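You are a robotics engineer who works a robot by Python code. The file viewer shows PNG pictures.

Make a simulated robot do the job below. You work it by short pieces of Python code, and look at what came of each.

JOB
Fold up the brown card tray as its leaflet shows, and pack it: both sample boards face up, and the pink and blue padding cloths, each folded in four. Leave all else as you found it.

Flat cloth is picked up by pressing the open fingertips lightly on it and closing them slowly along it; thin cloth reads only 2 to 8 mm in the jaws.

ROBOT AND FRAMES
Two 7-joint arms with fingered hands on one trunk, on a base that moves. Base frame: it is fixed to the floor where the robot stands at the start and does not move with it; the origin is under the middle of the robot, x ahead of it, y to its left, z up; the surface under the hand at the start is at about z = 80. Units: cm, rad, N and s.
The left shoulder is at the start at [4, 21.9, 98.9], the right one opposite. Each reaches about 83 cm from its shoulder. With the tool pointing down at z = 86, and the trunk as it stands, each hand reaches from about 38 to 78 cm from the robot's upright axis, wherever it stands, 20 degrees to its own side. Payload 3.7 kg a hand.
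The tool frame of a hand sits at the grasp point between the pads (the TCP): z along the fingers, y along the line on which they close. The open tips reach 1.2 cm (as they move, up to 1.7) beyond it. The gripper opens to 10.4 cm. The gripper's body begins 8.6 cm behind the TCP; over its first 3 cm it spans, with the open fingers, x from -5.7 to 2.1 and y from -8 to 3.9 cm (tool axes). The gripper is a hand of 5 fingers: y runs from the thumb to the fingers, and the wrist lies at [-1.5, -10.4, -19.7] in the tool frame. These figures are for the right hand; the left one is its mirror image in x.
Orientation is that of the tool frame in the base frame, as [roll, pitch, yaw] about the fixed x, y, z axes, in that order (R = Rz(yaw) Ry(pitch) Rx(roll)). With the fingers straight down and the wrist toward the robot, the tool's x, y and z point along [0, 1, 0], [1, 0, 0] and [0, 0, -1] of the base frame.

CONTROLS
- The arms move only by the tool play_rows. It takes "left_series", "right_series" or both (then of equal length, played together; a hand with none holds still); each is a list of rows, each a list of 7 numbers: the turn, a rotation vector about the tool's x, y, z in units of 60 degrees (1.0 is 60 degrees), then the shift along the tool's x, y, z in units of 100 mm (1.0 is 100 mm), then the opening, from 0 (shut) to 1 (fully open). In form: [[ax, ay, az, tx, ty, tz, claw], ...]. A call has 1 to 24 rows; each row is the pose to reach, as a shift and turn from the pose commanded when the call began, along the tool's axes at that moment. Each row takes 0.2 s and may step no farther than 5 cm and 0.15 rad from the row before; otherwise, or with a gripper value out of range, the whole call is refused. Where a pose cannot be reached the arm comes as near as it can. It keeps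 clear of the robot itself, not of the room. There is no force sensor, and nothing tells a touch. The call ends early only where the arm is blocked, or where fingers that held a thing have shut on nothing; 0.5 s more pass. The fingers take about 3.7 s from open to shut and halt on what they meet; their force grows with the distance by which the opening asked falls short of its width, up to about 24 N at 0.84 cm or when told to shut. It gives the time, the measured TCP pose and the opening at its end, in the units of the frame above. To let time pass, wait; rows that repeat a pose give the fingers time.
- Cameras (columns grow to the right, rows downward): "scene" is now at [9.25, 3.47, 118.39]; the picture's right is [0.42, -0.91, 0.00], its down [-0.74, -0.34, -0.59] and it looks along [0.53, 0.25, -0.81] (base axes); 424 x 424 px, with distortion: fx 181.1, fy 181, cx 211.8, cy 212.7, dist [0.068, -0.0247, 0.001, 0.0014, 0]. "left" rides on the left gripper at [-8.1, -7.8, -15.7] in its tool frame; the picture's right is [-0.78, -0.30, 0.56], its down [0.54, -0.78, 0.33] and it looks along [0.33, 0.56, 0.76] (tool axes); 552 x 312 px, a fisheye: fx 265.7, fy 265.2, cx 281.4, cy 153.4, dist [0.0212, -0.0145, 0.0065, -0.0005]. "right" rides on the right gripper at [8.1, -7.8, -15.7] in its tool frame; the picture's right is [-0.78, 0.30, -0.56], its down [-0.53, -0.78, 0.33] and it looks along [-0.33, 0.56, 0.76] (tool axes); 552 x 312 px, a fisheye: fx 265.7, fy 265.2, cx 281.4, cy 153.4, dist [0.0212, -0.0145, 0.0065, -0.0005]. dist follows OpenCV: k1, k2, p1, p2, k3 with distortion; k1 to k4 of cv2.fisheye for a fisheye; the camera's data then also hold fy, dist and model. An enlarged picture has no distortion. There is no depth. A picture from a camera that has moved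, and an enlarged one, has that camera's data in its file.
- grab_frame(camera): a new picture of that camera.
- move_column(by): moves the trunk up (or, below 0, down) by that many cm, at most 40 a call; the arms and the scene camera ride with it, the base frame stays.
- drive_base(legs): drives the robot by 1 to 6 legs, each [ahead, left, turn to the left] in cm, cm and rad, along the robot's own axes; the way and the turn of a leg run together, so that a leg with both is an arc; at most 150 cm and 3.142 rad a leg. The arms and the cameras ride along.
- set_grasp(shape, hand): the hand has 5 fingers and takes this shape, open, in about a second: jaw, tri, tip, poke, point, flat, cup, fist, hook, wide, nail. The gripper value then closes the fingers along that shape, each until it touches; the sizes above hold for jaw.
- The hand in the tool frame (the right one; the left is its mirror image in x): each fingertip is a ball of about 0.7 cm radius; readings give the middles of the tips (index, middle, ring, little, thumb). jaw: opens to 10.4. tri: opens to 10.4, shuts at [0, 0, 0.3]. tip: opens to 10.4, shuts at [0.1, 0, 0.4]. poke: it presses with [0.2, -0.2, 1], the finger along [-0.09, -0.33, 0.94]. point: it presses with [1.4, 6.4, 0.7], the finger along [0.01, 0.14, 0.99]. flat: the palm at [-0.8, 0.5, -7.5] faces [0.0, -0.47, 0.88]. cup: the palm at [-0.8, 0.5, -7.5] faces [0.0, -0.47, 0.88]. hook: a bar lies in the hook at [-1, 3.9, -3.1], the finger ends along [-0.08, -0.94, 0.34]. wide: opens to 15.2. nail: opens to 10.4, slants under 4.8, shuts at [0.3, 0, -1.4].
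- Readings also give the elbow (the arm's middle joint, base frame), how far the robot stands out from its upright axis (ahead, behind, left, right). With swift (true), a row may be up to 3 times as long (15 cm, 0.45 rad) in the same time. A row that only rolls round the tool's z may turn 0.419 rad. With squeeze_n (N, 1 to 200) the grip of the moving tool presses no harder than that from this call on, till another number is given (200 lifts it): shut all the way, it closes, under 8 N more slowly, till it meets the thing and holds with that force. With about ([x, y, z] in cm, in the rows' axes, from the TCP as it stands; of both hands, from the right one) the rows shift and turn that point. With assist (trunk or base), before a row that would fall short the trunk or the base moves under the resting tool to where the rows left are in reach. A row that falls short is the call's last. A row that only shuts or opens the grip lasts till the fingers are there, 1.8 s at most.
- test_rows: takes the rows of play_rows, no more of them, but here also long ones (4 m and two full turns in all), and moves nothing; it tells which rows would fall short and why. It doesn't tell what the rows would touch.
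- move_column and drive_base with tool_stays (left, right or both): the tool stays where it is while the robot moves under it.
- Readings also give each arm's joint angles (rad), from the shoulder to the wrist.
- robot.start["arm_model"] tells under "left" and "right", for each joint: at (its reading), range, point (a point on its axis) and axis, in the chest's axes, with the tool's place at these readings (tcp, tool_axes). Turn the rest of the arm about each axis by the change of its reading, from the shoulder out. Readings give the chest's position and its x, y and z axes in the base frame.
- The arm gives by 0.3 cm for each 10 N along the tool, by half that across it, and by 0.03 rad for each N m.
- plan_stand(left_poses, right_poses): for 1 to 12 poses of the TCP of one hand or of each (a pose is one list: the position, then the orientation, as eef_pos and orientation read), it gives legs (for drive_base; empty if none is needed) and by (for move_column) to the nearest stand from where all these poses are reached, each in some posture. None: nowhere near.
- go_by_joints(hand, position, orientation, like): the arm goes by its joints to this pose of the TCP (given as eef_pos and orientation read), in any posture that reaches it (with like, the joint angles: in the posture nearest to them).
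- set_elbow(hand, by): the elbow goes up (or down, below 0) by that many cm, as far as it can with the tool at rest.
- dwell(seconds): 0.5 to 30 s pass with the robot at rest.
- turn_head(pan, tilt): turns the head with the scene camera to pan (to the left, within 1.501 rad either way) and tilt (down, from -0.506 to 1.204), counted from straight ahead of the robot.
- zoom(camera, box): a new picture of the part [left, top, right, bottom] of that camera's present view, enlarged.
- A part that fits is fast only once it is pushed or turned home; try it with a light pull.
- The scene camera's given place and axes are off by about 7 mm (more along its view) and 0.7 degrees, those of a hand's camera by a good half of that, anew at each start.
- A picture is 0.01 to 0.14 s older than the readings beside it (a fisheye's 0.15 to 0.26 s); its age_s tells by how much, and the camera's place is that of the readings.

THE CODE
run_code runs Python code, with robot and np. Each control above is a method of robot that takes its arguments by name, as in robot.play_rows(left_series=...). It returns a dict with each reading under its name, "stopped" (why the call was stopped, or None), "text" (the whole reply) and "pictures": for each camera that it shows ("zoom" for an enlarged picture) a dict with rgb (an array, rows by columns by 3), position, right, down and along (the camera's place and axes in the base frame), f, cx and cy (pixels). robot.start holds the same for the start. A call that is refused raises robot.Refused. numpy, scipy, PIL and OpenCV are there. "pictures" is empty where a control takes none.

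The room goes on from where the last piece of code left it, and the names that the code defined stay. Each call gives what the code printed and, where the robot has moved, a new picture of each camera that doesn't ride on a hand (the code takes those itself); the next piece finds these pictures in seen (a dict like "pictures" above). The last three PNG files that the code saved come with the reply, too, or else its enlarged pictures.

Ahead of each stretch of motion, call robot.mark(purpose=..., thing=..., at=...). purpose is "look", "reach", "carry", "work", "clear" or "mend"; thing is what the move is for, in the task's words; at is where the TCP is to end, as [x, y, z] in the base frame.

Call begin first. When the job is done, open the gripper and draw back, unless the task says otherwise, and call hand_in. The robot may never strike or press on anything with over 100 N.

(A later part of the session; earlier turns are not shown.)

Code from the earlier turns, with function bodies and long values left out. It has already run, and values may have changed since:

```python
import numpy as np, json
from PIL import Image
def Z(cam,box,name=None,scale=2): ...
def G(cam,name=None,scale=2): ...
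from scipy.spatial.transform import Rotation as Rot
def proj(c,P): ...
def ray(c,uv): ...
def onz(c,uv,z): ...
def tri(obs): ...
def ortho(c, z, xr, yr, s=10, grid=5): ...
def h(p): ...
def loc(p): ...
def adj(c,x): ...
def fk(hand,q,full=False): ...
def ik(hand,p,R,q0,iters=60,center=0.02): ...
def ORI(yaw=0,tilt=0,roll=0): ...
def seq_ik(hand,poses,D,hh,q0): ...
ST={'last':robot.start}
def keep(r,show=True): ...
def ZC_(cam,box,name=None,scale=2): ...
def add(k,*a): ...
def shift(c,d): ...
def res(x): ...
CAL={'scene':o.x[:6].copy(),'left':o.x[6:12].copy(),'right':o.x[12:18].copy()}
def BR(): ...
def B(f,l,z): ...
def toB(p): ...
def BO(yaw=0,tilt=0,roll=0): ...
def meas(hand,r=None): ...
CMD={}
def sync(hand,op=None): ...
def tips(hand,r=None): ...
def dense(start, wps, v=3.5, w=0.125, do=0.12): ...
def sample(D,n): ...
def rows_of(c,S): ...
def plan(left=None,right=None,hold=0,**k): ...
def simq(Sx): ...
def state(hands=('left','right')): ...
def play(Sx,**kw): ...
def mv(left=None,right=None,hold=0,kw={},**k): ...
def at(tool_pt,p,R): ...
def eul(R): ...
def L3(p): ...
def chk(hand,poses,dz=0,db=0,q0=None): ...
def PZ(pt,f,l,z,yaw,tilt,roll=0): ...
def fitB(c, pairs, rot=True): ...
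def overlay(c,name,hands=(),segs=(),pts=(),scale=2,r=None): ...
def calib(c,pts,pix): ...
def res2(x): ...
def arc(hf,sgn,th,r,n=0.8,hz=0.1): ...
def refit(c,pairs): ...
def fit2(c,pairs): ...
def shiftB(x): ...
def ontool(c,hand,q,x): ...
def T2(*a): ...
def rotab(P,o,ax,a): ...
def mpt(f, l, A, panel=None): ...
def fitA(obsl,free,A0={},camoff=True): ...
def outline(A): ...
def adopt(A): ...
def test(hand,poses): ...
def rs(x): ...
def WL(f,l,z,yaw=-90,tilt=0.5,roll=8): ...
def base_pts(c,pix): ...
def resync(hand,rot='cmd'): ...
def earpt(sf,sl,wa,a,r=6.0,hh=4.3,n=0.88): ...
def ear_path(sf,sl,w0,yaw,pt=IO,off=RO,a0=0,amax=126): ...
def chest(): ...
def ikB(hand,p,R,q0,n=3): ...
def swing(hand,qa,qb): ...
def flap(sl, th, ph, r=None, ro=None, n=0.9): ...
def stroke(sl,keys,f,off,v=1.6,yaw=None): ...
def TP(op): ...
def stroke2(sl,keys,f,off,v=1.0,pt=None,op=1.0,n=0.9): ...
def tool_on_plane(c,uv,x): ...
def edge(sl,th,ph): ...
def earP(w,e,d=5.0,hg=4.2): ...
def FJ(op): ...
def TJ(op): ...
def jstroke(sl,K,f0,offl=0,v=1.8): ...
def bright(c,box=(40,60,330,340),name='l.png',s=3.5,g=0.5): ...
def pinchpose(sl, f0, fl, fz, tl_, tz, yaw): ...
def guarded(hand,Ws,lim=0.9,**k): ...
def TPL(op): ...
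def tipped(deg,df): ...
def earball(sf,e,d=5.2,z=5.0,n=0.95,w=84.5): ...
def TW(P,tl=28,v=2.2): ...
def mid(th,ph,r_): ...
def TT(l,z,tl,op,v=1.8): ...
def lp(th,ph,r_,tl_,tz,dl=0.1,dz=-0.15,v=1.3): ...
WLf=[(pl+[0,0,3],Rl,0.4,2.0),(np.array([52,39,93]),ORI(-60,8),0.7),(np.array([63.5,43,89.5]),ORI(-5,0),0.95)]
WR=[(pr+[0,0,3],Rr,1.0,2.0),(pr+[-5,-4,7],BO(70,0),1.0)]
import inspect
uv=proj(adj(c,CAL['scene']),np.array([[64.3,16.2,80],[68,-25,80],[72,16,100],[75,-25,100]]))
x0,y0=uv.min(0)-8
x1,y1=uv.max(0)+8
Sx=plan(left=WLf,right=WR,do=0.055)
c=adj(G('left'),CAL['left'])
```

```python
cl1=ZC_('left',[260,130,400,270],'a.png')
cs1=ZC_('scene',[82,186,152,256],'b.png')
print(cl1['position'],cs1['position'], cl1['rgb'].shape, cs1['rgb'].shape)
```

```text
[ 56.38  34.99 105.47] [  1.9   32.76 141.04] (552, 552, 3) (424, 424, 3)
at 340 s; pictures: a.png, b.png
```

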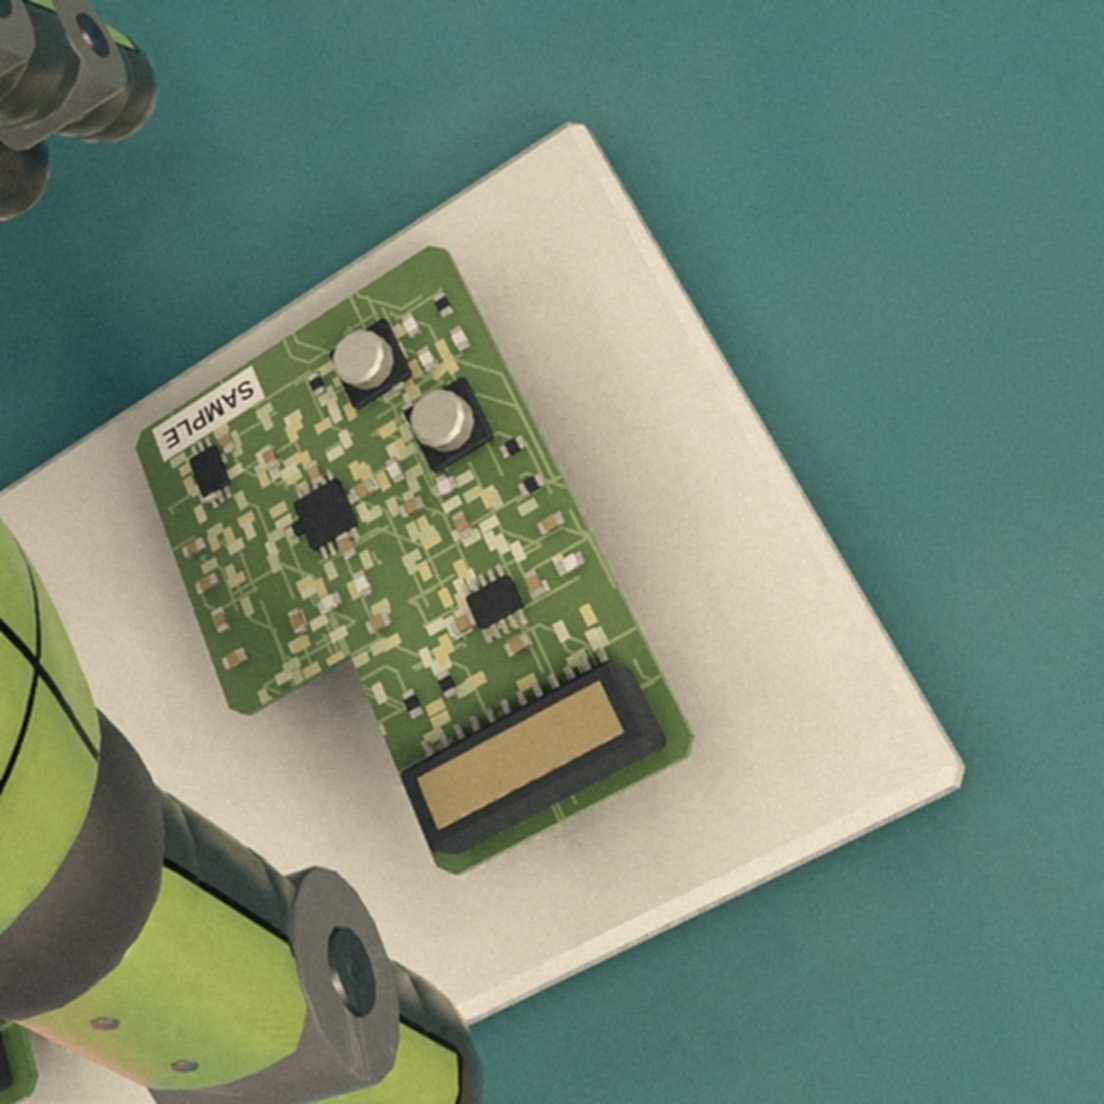

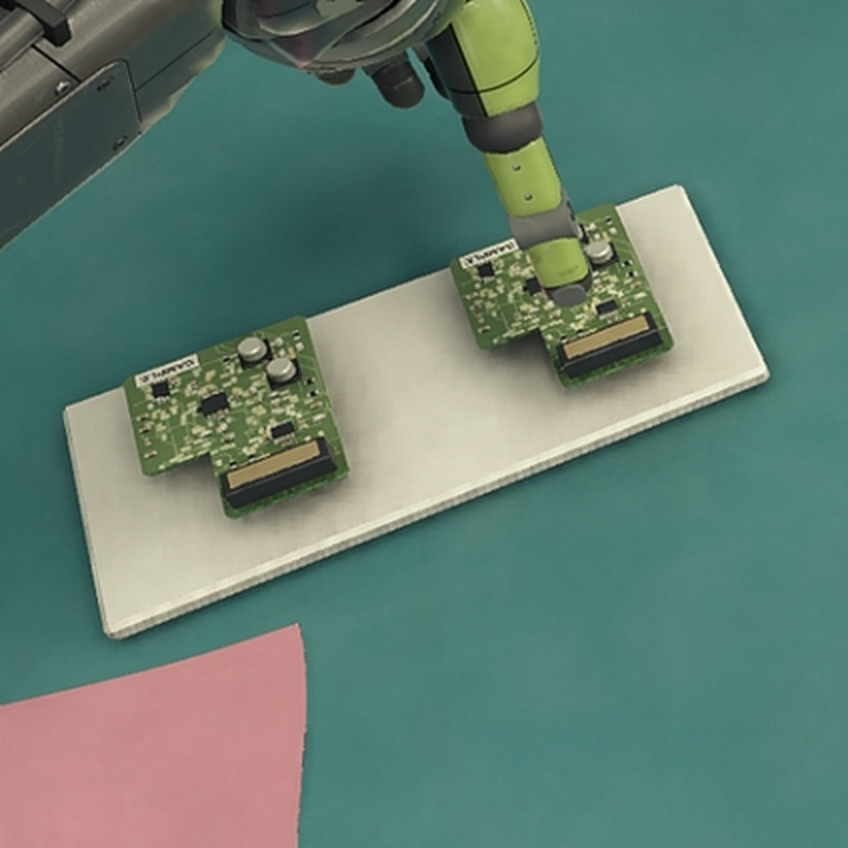

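```python
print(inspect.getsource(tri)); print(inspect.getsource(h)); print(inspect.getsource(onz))
P={'plateFR':((577,125),(680,186)),'plateNR':((955,770),(766,372)),'FL':((139,433),(450,259)),'FR':((440,246),(615,204)),'notchO':((236,713),(481,349)),'notchI':((353,655),(540,330)),'NL':((445,871),(563,386)),'NR':((692,749),(673,346)),
'g1':((418,779),(563,344)),'g2':((601,681),(648,313)),'g3':((624,729),(650,329)),'g4':((439,830),(567,361)),'chip':((325,514),(535,286)),'chip2':((494,601),(608,307)),'chip3':((210,469),(486,270)),'cap':((437,419),(599,248))}
for k,(a,b) in P.items():
    try: print(k,tri([cl1,cs1],[h(a),h(b)]))
    except Exception as e:
        print(k,tri(cl1,h(a),cs1,h(b)))
```

```text
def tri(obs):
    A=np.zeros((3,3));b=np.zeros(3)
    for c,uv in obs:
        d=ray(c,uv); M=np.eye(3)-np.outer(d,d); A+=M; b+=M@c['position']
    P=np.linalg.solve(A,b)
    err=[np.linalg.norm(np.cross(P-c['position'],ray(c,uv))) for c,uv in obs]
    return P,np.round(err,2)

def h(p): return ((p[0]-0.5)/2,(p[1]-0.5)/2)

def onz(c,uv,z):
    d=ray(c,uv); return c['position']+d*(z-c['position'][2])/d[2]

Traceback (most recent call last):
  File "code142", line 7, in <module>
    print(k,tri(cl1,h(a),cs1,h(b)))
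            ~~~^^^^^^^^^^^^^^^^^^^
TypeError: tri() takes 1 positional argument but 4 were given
at 340 s; pictures: none, as the robot has not moved
```

```python
for k,(a,b) in P.items():
    print(k,tri([(cl1,h(a)),(cs1,h(b))]), onz(cl1,h(a),81.5), onz(cs1,h(b),81.5))
print('board2')
for k,b in {'FL':(123,379),'FR':(303,315),'notchO':(145,476),'notchI':(212,455),'NL':(227,518),'NR':(350,476)}.items(): print(k,onz(cs1,h(b),81.5))
```

```text
plateFR (array([69.78, 40.08, 81.01]), array([0.43, 0.43])) [69.66 40.4  81.5 ] [69.  39.6 81.5]
plateNR (array([59.81, 38.88, 80.24]), array([0.47, 0.47])) [59.69 39.14 81.5 ] [58.48 38.3  81.5 ]
FL (array([67.57, 47.89, 82.62]), array([0.3, 0.3])) [68.33 48.86 81.5 ] [68.51 47.91 81.5 ]
FR (array([68.15, 42.23, 82.53]), array([0.43, 0.43])) [68.9  43.01 81.5 ] [69.   41.98 81.5 ]
notchO (array([63.12, 47.5 , 82.24]), array([0.38, 0.38])) [63.53 48.33 81.5 ] [63.55 47.33 81.5 ]
notchI (array([63.3 , 45.54, 82.12]), array([0.38, 0.38])) [63.66 46.24 81.5 ] [63.64 45.32 81.5 ]
NL (array([60.27, 45.11, 82.14]), array([0.37, 0.37])) [60.5  45.79 81.5 ] [60.65 44.9  81.5 ]
NR (array([60.7 , 41.44, 82.  ]), array([0.42, 0.42])) [60.9  42.02 81.5 ] [61.  41.1 81.5]
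g1 (array([61.23, 44.67, 83.14]), array([0.37, 0.37])) [61.74 45.8  81.5 ] [62.64 44.65 81.5 ]
g2 (array([61.57, 41.87, 83.09]), array([0.46, 0.46])) [62.08 42.86 81.5 ] [62.94 41.67 81.5 ]
g3 (array([61.02, 41.93, 82.82]), array([0.42, 0.42])) [61.41 42.78 81.5 ] [62.14 41.72 81.5 ]
g4 (array([60.62, 44.69, 82.9 ]), array([0.37, 0.37])) [61.02 45.71 81.5 ] [61.77 44.62 81.5 ]
chip (array([65.29, 45.35, 82.31]), array([0.32, 0.32])) [65.77 46.06 81.5 ] [65.9  45.22 81.5 ]
chip2 (array([63.19, 43.2 , 82.35]), array([0.42, 0.42])) [63.6  43.94 81.5 ] [63.81 42.95 81.5 ]
chip3 (array([66.52, 46.8 , 82.62]), array([0.34, 0.34])) [67.23 47.75 81.5 ] [67.42 46.77 81.5 ]
cap (array([65.61, 42.96, 82.96]), array([0.39, 0.39])) [66.39 43.91 81.5 ] [66.92 42.84 81.5 ]
board2
FL [67.06 58.92 81.5 ]
FR [67.74 53.   81.5 ]
notchO [62.17 58.28 81.5 ]
notchI [62.23 56.18 81.5 ]
NL [59.21 55.81 81.5 ]
NR [59.43 51.96 81.5 ]
at 340 s; pictures: none, as the robot has not moved
```

```python
cl2=ZC_('left',[195,222,285,312],'a.png')
cs2=ZC_('scene',[86,206,120,240],'b.png')
cs3=ZC_('scene',[116,194,150,228],'c.png')
```

```text
at 340 s; pictures: a.png, b.png, c.png
```

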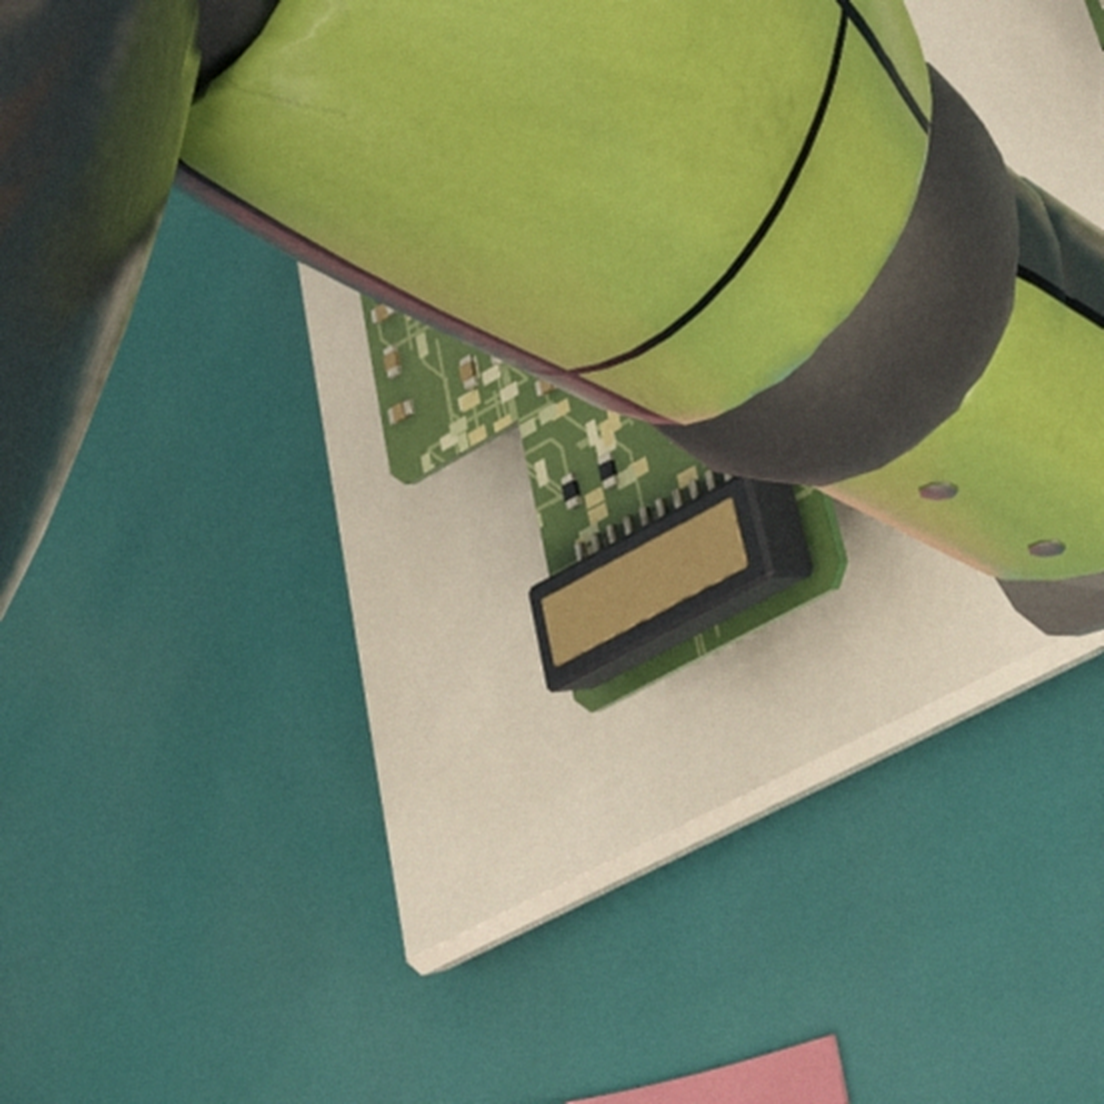

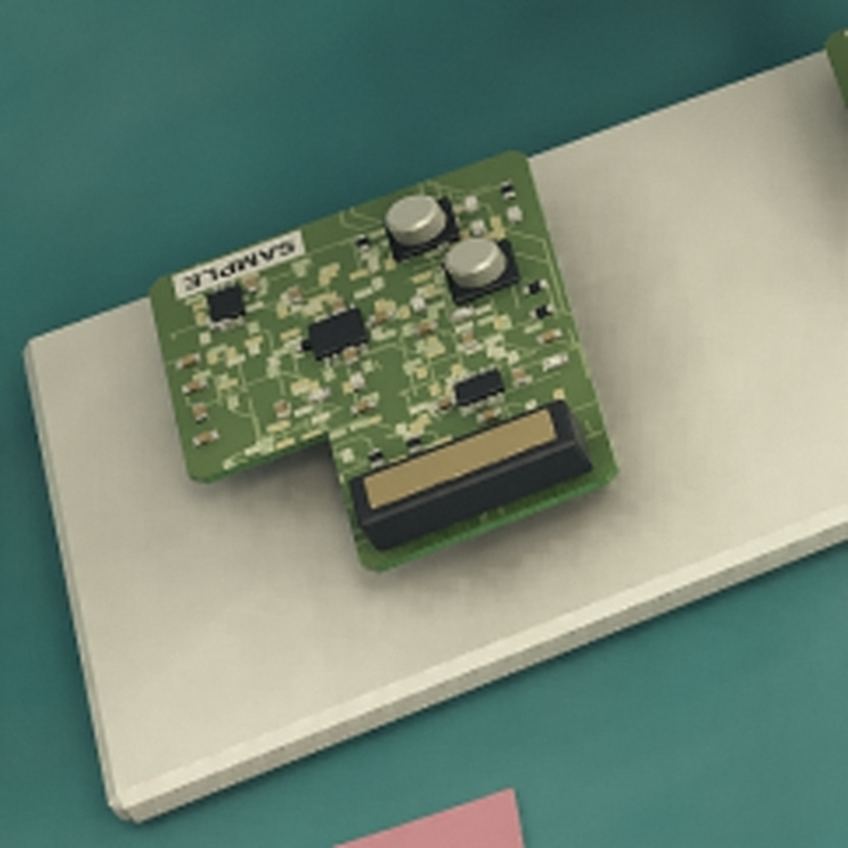

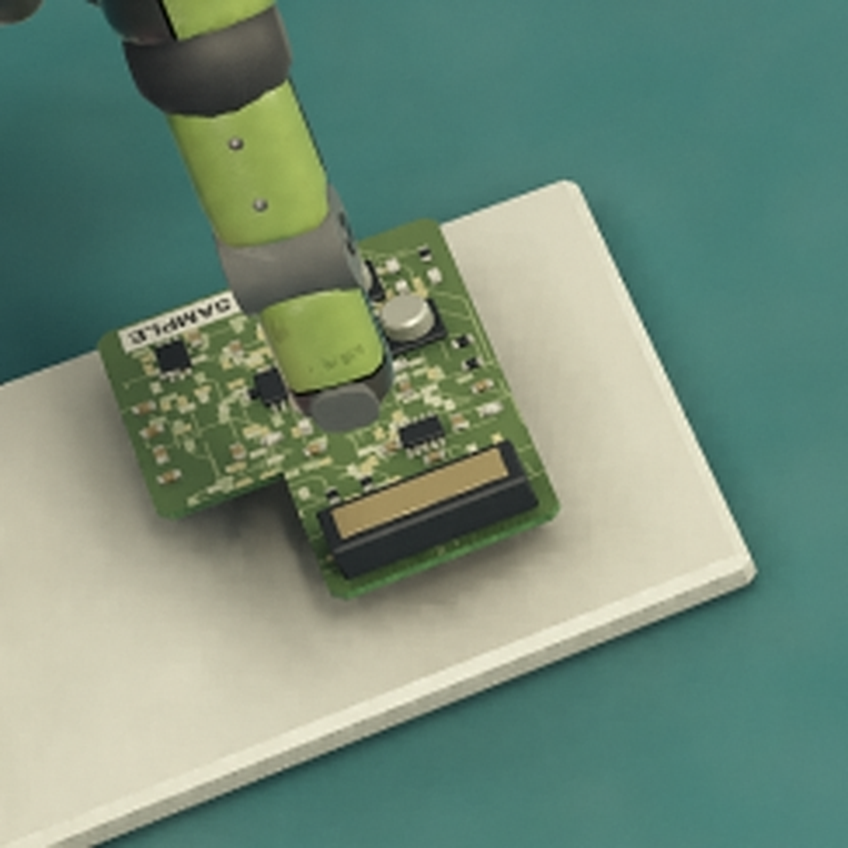

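```python
from scipy.optimize import least_squares
obs=[('t',(cl2,(835,1036)),(cs2,(513,789))),
('p',(cl2,(425,970)),(cs2,(128,808))),
('p',(cl1,(577,125)),(cs3,(569,181))),
('p',(cl1,(960,773)),(cs3,(751,566))),
('b',(cl2,(401,479)),(cs2,(198,478))),('b',(cl2,(519,426)),(cs2,(329,435))),('b',(cl2,(583,703)),(cs2,(368,563))),('b',(cl2,(839,574)),(cs2,(614,476))),
('b',(cl1,(140,436)),(cs3,(102,337))),('b',(cl1,(438,248)),(cs3,(433,220))),('b',(cl1,(238,709)),(cs3,(166,513))),('b',(cl1,(353,655)),(cs3,(284,474))),('b',(cl1,(446,866)),(cs3,(336,590))),('b',(cl1,(689,745)),(cs3,(555,511))),
('g',(cl1,(418,779)),(cs3,(331,513))),('g',(cl1,(601,681)),(cs3,(499,447))),('g',(cl1,(624,729)),(cs3,(510,475))),('g',(cl1,(439,830)),(cs3,(340,540))),
('g',(cl2,(541,600)),(cs2,(364,477))),('g',(cl2,(733,497)),(cs2,(547,409))),('g',(cl2,(748,569)),(cs2,(556,438))),('g',(cl2,(557,667)),(cs2,(372,508)))]
def rc(c,rv,dp=np.zeros(3)):
    Rm=Rot.from_rotvec(rv).as_matrix(); d=dict(c)
    for k in ('right','down','along'): d[k]=Rm@np.array(c[k])
    d['position']=np.array(c['position'])+dp
    return d
def res(x):
    zs={'t':79.8,'p':x[0],'b':x[1],'g':x[2]}; r=[]
    for k,(ca,a),(cb,b) in obs:
        pa=onz(rc(ca,x[3:6]),h(a),zs[k]); pb=onz(rc(cb,x[6:9],x[9:12]),h(b),zs[k]); r+=list((pa-pb)[:2]/0.05)
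    return np.r_[r,x[3:6]/0.005,x[6:9]/0.012,x[9:12]/0.7]
s=least_squares(res,np.r_[80.4,81.8,82.6,np.zeros(9)]); x=s.x; print(x.round(3),np.round(s.fun,1))
for k,(ca,a),(cb,b) in obs: print(k,onz(rc(ca,x[3:6]),h(a),{'t':79.8,'p':x[0],'b':x[1],'g':x[2]}[k]),onz(ca,h(a),{'t':79.8,'p':x[0],'b':x[1],'g':x[2]}[k]))
XF=x.copy()
overlay(cl1,'a.png',hands=('left',))
```

```text
[80.28 81.82 82.71 -0.01 -0.   -0.    0.01  0.01  0.    1.16 -0.07  0.45] [ 0.1 -0.2  0.3  0.9 -1.4 -0.5  1.3  1.   0.3  0.3  0.   0.7 -1.2  0.5  1.8  0.4  0.  -0.7  0.2  0.7  0.4  0.2  0.1 -0.6 -1.1 -0.2  0.6  0.1  0.3 -0.7 -0.7
  0.2  0.9  0.3  0.1 -1.1 -0.7  0.2  0.2 -0.9 -0.6 -0.2 -0.5 -0.4 -2.2 -0.7 -0.2  0.6  1.   0.4  1.7 -0.1  0.6]
t [55.6  55.01 79.8 ] [55.49 55.48 79.8 ]
p [57.21 60.44 80.29] [57.1  61.01 80.29]
p [70.42 40.37 80.29] [70.34 40.67 80.29]
p [59.89 39.02 80.29] [59.81 39.31 80.29]
b [62.18 58.64 81.82] [62.13 59.16 81.82]
b [62.26 56.69 81.82] [62.21 57.17 81.82]
b [59.22 56.19 81.82] [59.15 56.66 81.82]
b [59.65 52.47 81.82] [59.58 52.88 81.82]
b [68.16 48.33 81.82] [68.12 48.66 81.82]
b [68.78 42.65 81.82] [68.72 42.94 81.82]
b [63.53 47.76 81.82] [63.47 48.1  81.82]
b [63.62 45.77 81.82] [63.56 46.09 81.82]
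b [60.57 45.3  81.82] [60.5  45.61 81.82]
b [60.97 41.66 81.82] [60.9  41.95 81.82]
g [61.53 44.95 82.71] [61.46 45.25 82.71]
g [61.86 42.19 82.71] [61.79 42.47 82.71]
g [61.23 42.11 82.71] [61.16 42.39 82.71]
g [60.85 44.86 82.71] [60.78 45.16 82.71]
g [60.22 55.82 82.71] [60.16 56.28 82.71]
g [60.56 53.01 82.71] [60.5  53.42 82.71]
g [59.85 52.95 82.71] [59.78 53.36 82.71]
g [59.53 55.7  82.71] [59.46 56.16 82.71]
at 340 s; pictures: a.png
```

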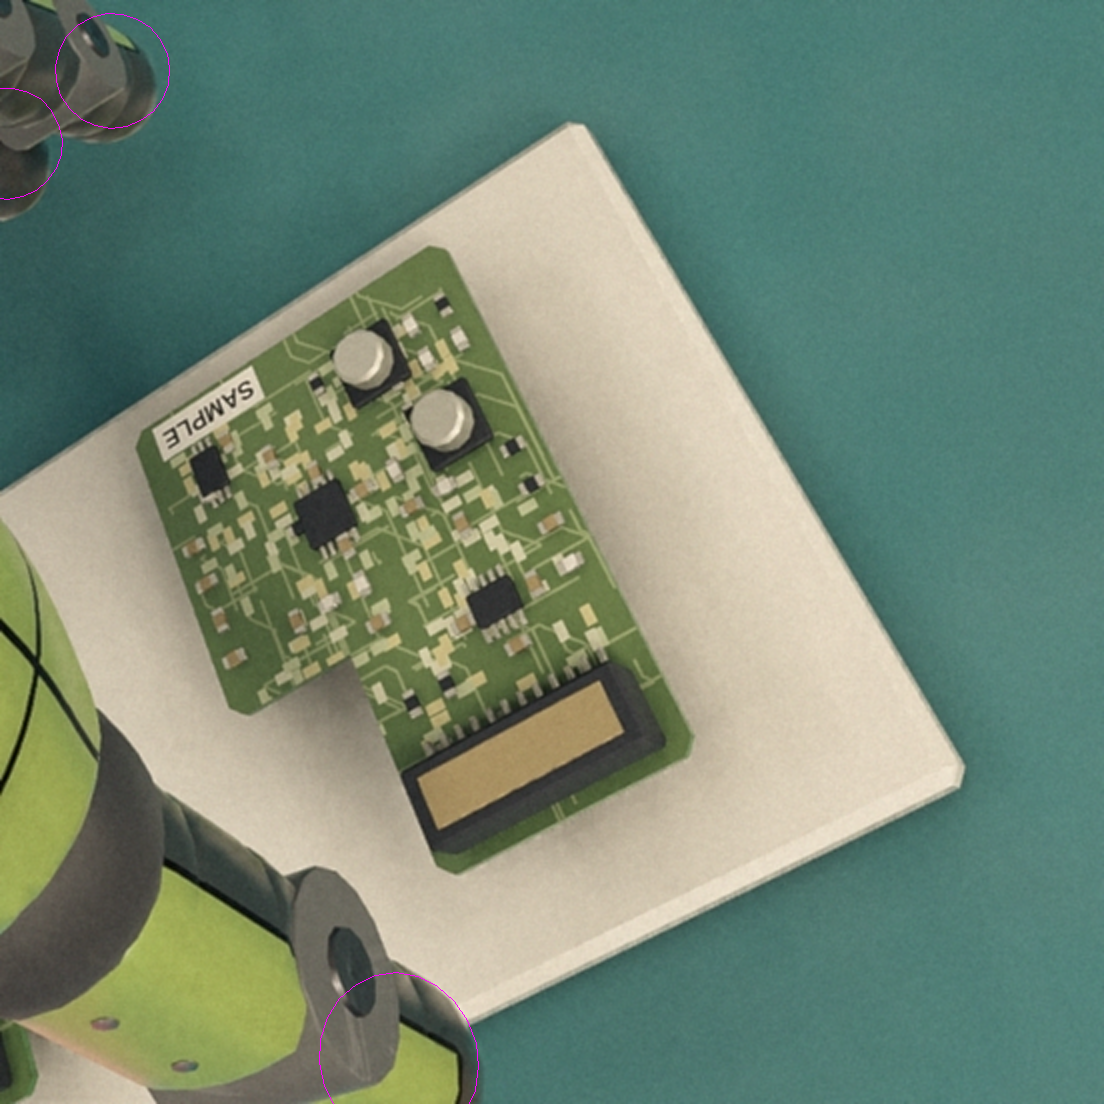

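```python
def bpose(nc,yaw,z,side=0.3):
    a=np.radians(yaw); u=np.array([np.cos(a),np.sin(a),0]); v=np.array([-np.sin(a),np.cos(a),0])
    return np.array([nc[0],nc[1],z])+4.0*u+side*v, ORI(yaw,0)
g1=bpose((60.73,43.66),7.2,81.9); g2=bpose((59.40,54.58),7.0,81.9)
print(g1[0],g2[0])
pl1=(B(2.5,5.6,1.35),BO(-90,0)); pl2=(B(-5.3,5.6,1.35),BO(-90,0))
up=np.array([0,0,1.])
print(chk('left',[g1,(g1[0]+9*up,g1[1]),(pl1[0]+9.5*up,pl1[1]),pl1,(pl1[0]+9.5*up,pl1[1]),(g2[0]+7*up,g2[1]),g2,(g2[0]+9*up,g2[1]),(pl2[0]+9.5*up,pl2[1]),pl2]))
```

```text
[64.66 44.46 81.9 ] [63.33 55.37 81.9 ]
(['0.89', '0.71', '0.79', '0.81', '0.75', '0.84', '0.99', '0.81', '0.75', '0.89'], array([ 0.87,  0.6 , -1.18,  1.59,  1.42, -1.01, -0.72]))
at 340 s; pictures: none, as the robot has not moved
```

```python
robot.mark(purpose='reach',thing='sample board 1',at=[float(a) for a in g1[0]])
mv(left=[(g1[0]+3.2*up,g1[1],0.95),(g1[0],g1[1],0.95,1.3)],do=0.055)
print(tips('left').round(2))
cl3=ZC_('left',[215,90,385,260],'a.png'); cs4=ZC_('scene',[108,190,152,234],'b.png')
```

```text
left t 342.0 B [16.45 33.17  2.14] dev [ 0.01  0.11 -0.04] rot [-0.03  0.34 -0.2 ] w 9.74 q [ 0.96  0.66 -1.05  1.11  0.55 -1.1   1.06]
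   tips tool [[-0.68, 5.59, 0.39], [1.06, 5.69, 0.44], [2.77, 5.73, -0.03], [0.05, -5.7, 0.22]] B [[21.78, 34.96, 1.72], [21.13, 36.57, 1.67], [11.28, 30.76, 1.95]]
[[70.34 44.57 81.44]
 [70.23 46.31 81.39]
 [70.06 48.01 81.86]
 [69.65 49.49 83.68]
 [59.05 43.92 81.67]]
at 342 s; pictures: scene, a.png, b.png
```

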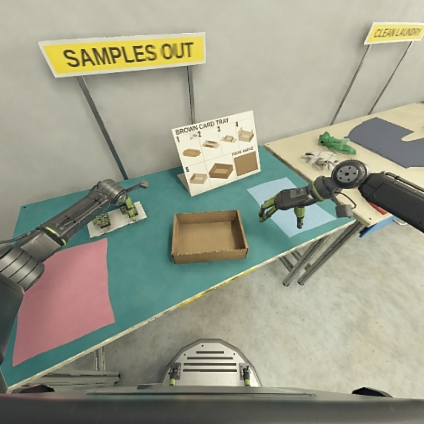

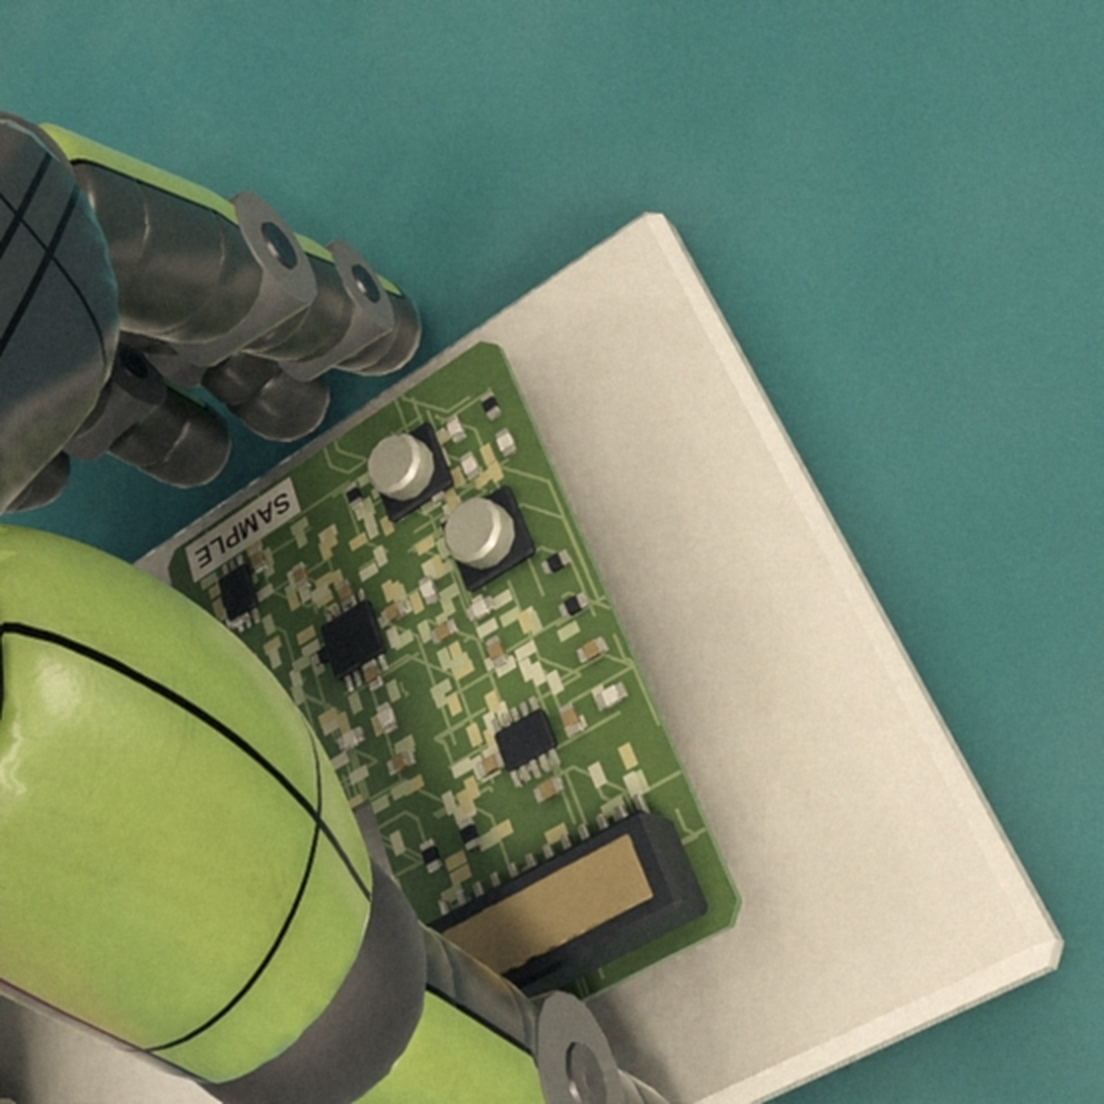

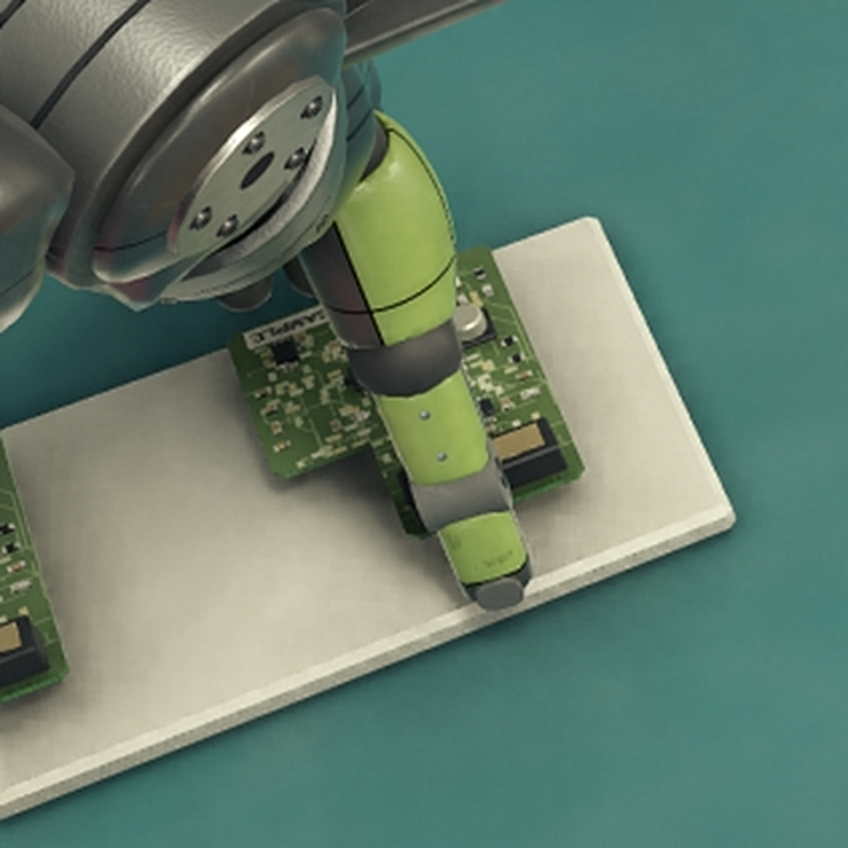

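```python
for k,(a,b) in {'FR':((438,248),(491,345)),'NR':((689,745),(738,913)),'g2':((601,681),(628,835)),'g3':((624,729),(654,896)),'plFR':((577,125),(654,214)),'plNR':((960,773),(1059,953)),'s1':((441,303),(490,405)),'s2':((512,447),(556,562)),'s3':((531,485),(572,605))}.items():
    print(k,tri([(cl1,h(a)),(cl3,h(b))]),onz(cl3,h(b),81.82))
overlay(cl3,'a.png',hands=('left',)); overlay(rc(cs4,XF[6:9],XF[9:12]),'b.png',hands=('left',))
```

```text
FR (array([68.78, 42.95, 81.72]), array([0.02, 0.02])) [68.73 42.89 81.82]
NR (array([61.06, 42.16, 81.12]), array([0.03, 0.03])) [60.95 41.88 81.82]
g2 (array([61.83, 42.46, 82.72]), array([0.03, 0.03])) [62.1  42.86 81.82]
g3 (array([61.24, 42.48, 82.43]), array([0.02, 0.02])) [61.4  42.75 81.82]
plFR (array([70.2 , 40.6 , 80.54]), array([0.01, 0.01])) [69.29 40.22 81.82]
plNR (array([60.  , 39.54, 78.98]), array([0.02, 0.02])) [59.68 38.95 81.82]
s1 (array([67.92, 43.16, 81.78]), array([0.03, 0.03])) [67.91 43.13 81.82]
s2 (array([65.42, 42.82, 81.87]), array([0.04, 0.04])) [65.48 42.82 81.82]
s3 (array([64.75, 42.69, 82.04]), array([0.04, 0.04])) [64.88 42.76 81.82]
at 342 s; pictures: a.png, b.png
```

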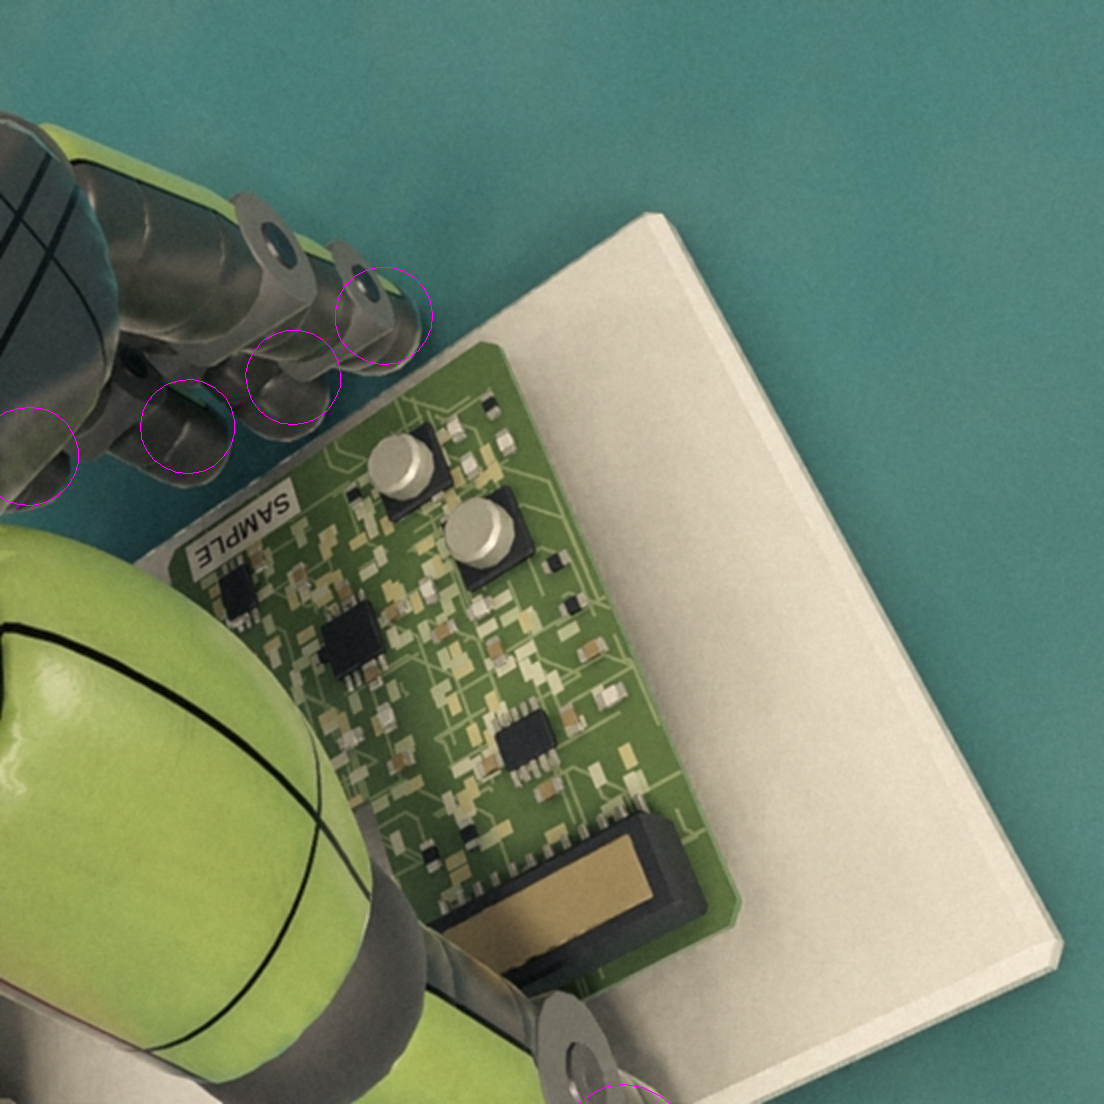

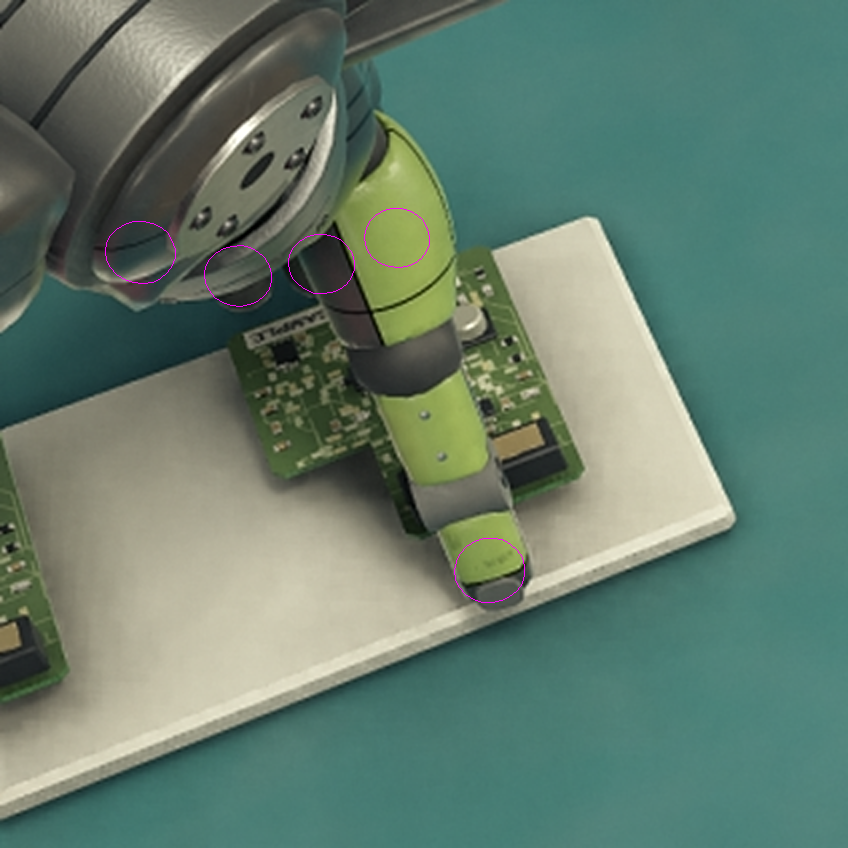

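```python
p,R,_=CMD['left']
ok=play({'left':[(p,R,0.85),(p,R,0.66),(p,R,0.66)]},squeeze_n=10); state(('left',))
w=ST['last']['left_width']
cl4=ZC_('left',[215,90,385,260],'a.png')
if ok and 7.3<w<8.6:
    robot.mark(purpose='carry',thing='sample board 1',at=[float(a) for a in pl1[0]])
    mv(left=[(p+1.5*up,R,0.66,0.8),(p+5*up,R,0.66,1.8)])
    cl5=ZC_('left',[215,90,385,260],'b.png'); cs4=ZC_('scene',[104,180,154,230],'c.png')
```

```text
left t 343.8 B [16.45 33.15  2.16] dev [ 0.02  0.09 -0.02] rot [-0.03  0.34 -0.2 ] w 7.57 q [ 0.96  0.66 -1.05  1.11  0.55 -1.1   1.06]
   tips tool [[-0.56, 4.6, 0.4], [1.06, 3.96, 0.47], [2.79, 4.2, -0.03], [0.01, -4.39, 0.35]] B [[20.84, 34.62, 1.73], [19.57, 35.81, 1.67], [12.48, 31.27, 1.83]]
left t 345.2 B [16.48 33.14  7.2 ] dev [0.04 0.09 0.02] rot [ 0.01  0.24 -0.08] w 7.45 q [ 1.03  0.7  -1.05  1.21  0.6  -1.2   1.04]
   tips tool [[-0.56, 4.6, 0.4], [1.11, 3.96, 0.4], [2.75, 4.05, 0.04], [-0.01, -4.29, 0.39]] B [[20.86, 34.63, 6.78], [19.57, 35.86, 6.79], [12.61, 31.28, 6.83]]
at 345 s; pictures: scene, a.png, b.png, c.png
```

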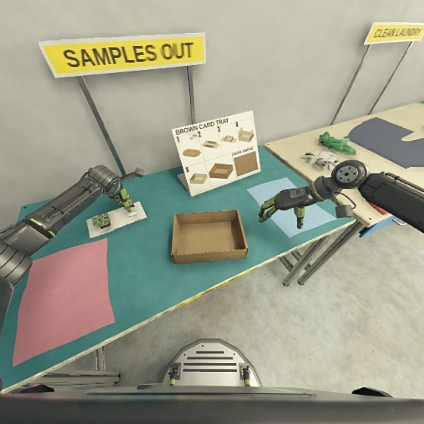

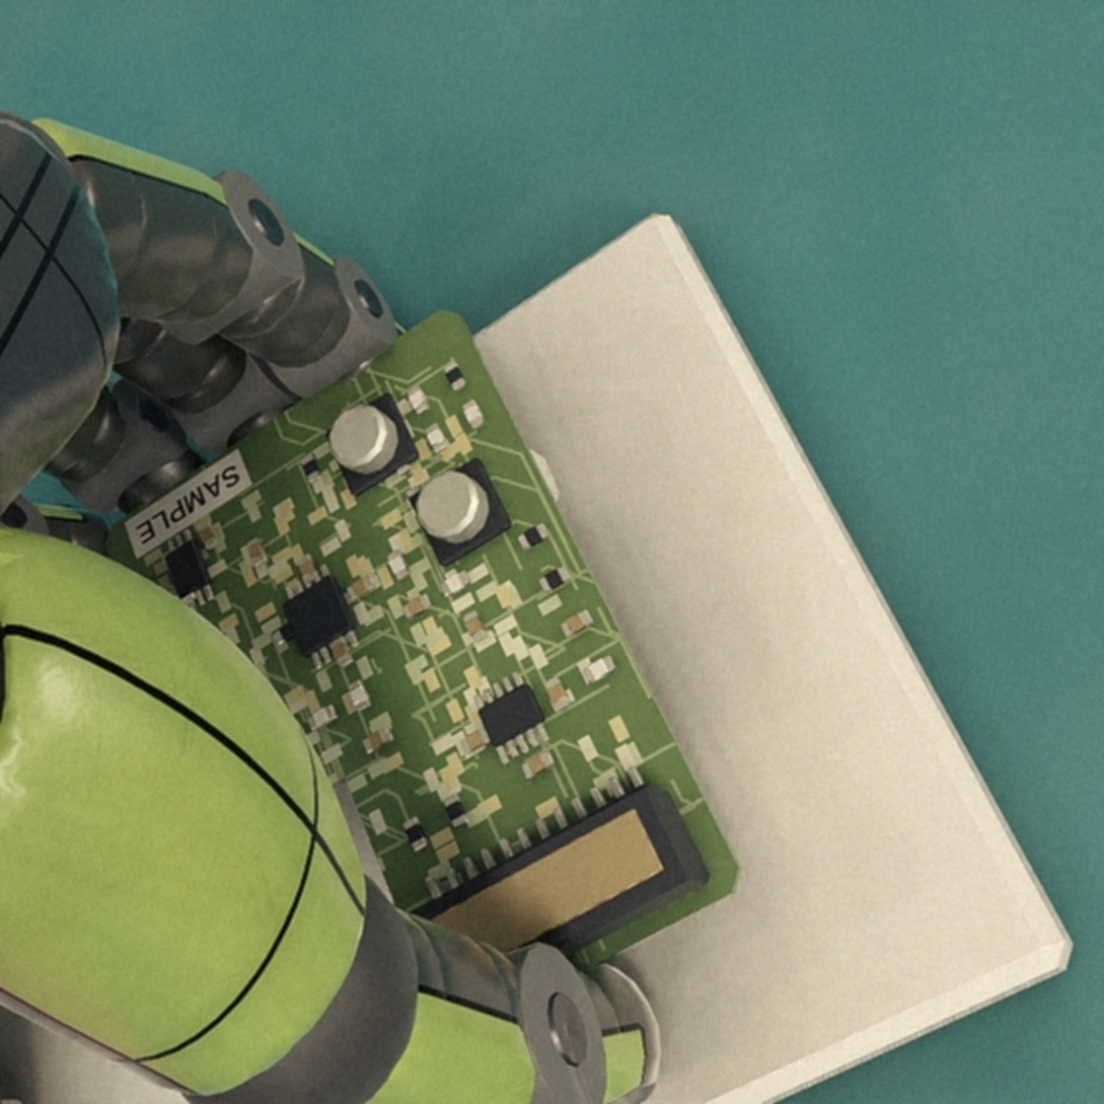

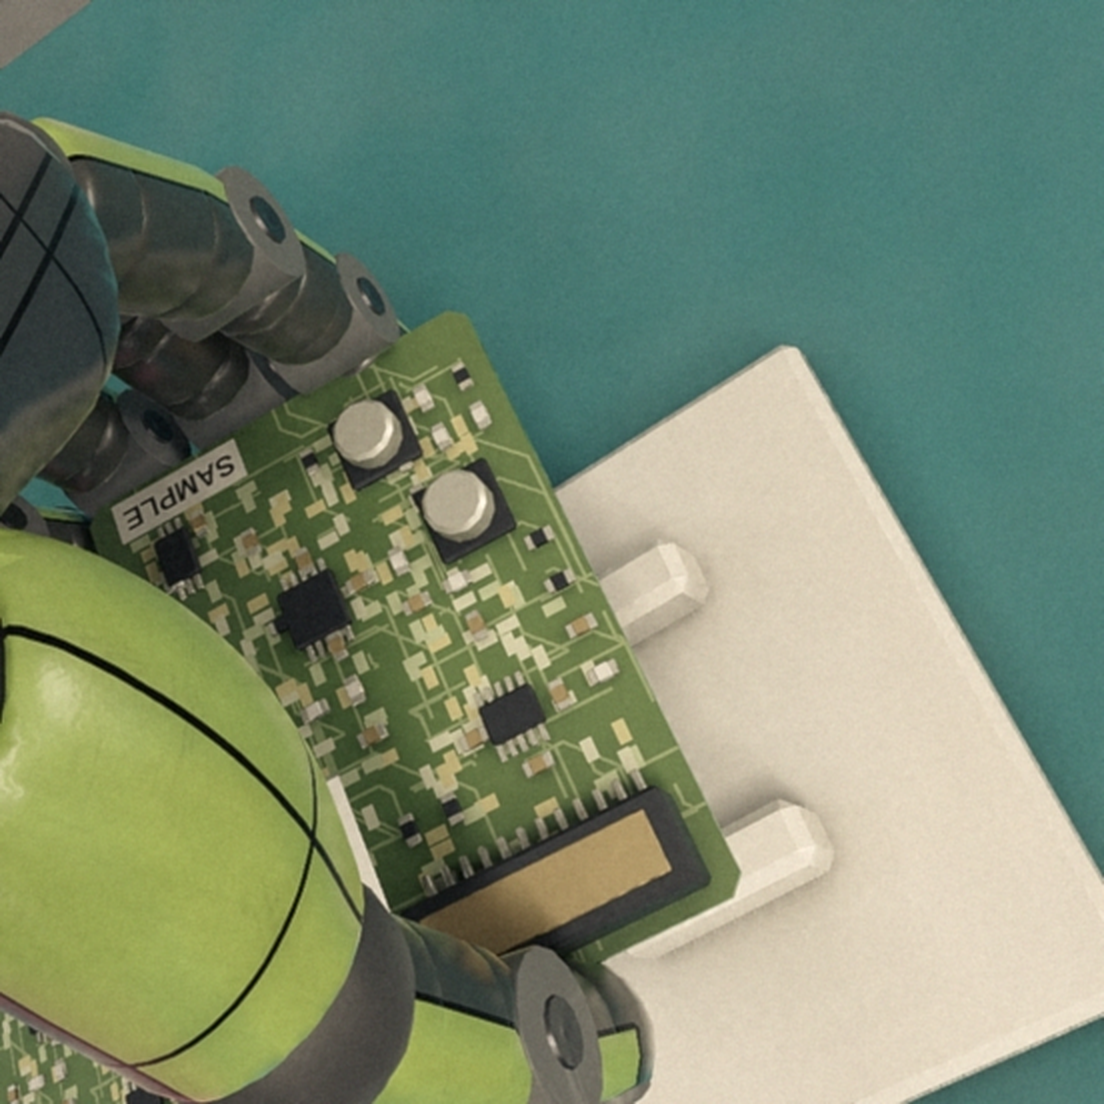

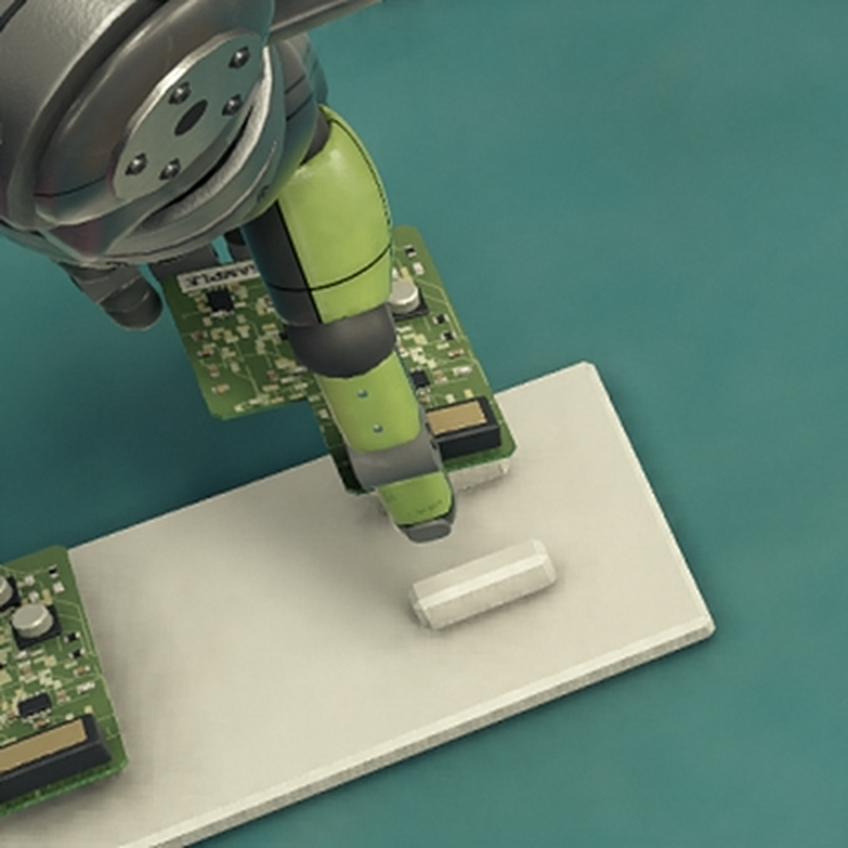

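```python
feat1={'FR':((438,248),81.82),'NR':((689,745),81.82),'FL':((140,436),81.82),'s1':((441,303),81.87),'s2':((512,447),81.87),'s3':((531,485),81.87),'chip':((325,514),81.95),'chip2':((494,601),81.95),'chip3':((210,469),81.95),'g2':((601,681),82.71),'g3':((624,729),82.71),'s4':((411,704),81.87),'notchO':((238,709),81.82),'NL':((446,866),81.82),'notchI':((353,655),81.82)}
M1={k:onz(cl1,h(a),z) for k,(a,z) in feat1.items()}
Rb=Rot.from_euler('z',7.2,degrees=True).as_matrix(); ob=np.array([60.73,43.66,81.82])
BM={k:Rb.T@(v-ob) for k,v in M1.items()}; print({k:v.round(2).tolist() for k,v in BM.items()})
def fitboard(obsl,x0):
    def rs(x):
        R=Rot.from_rotvec(x[3:]).as_matrix(); r=[]
        for c,d in obsl:
            for k,uv in d.items(): r+=list(proj(c,x[:3]+R@BM[k])[0]-np.array(h(uv)))
        return r
    s=least_squares(rs,x0); return s.x[:3],Rot.from_rotvec(s.x[3:]).as_matrix(),np.abs(s.fun).max()
o5={'FR':(458,314),'NR':(737,883),'FL':(95,516),'s1':(461,375),'s2':(540,537),'s3':(559,581),'chip':(313,610),'chip2':(513,715),'chip3':(176,559),'g2':(643,810),'g3':(672,872),'s4':(409,829)}
t,Rb5,e=fitboard([(cl5,o5)],np.r_[ob+[0,0,5],0,0,0.12]); print(t,Rot.from_matrix(Rb5).as_euler('ZYX',degrees=True),e)
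pm,Rm=meas('left'); BH={k:Rm.T@(t+Rb5@v-pm) for k,v in BM.items()}
for k in ('FR','FL','notchO','NL','NR'): print(k,BH[k])
print(np.array(ST['last']['left_fingertips']))
```

```text
{'FR': [7.83, -1.72, 0.0], 'NR': [-0.05, -1.72, 0.0], 'FL': [7.96, 4.04, 0.0], 's1': [7.01, -1.4, 0.05], 's2': [4.52, -1.39, 0.05], 's3': [3.9, -1.39, 0.05], 'chip': [5.1, 1.56, 0.13], 'chip2': [2.73, -0.23, 0.13], 'chip3': [6.73, 3.03, 0.13], 'g2': [0.91, -1.32, 0.89], 'g3': [0.27, -1.31, 0.89], 's4': [2.09, 1.51, 0.05], 'notchO': [3.28, 4.06, 0.0], 'NL': [0.02, 1.96, 0.0], 'notchI': [3.11, 2.05, 0.0]}
[61.1  43.61 86.75] [ 7.55 -7.05 10.48] 1.9883889619241017
FR [-2.09  4.11 -0.5 ]
FL [ 3.57  4.06 -1.54]
notchO [ 3.55 -0.59 -0.95]
NL [ 1.47 -3.76 -0.17]
NR [-2.16 -3.71  0.5 ]
[[-0.56  4.6   0.4 ]
 [ 1.11  3.96  0.4 ]
 [ 2.75  4.05  0.04]
 [ 4.29  4.02 -1.26]
 [-0.01 -4.29  0.39]]
at 345 s; pictures: none, as the robot has not moved
```

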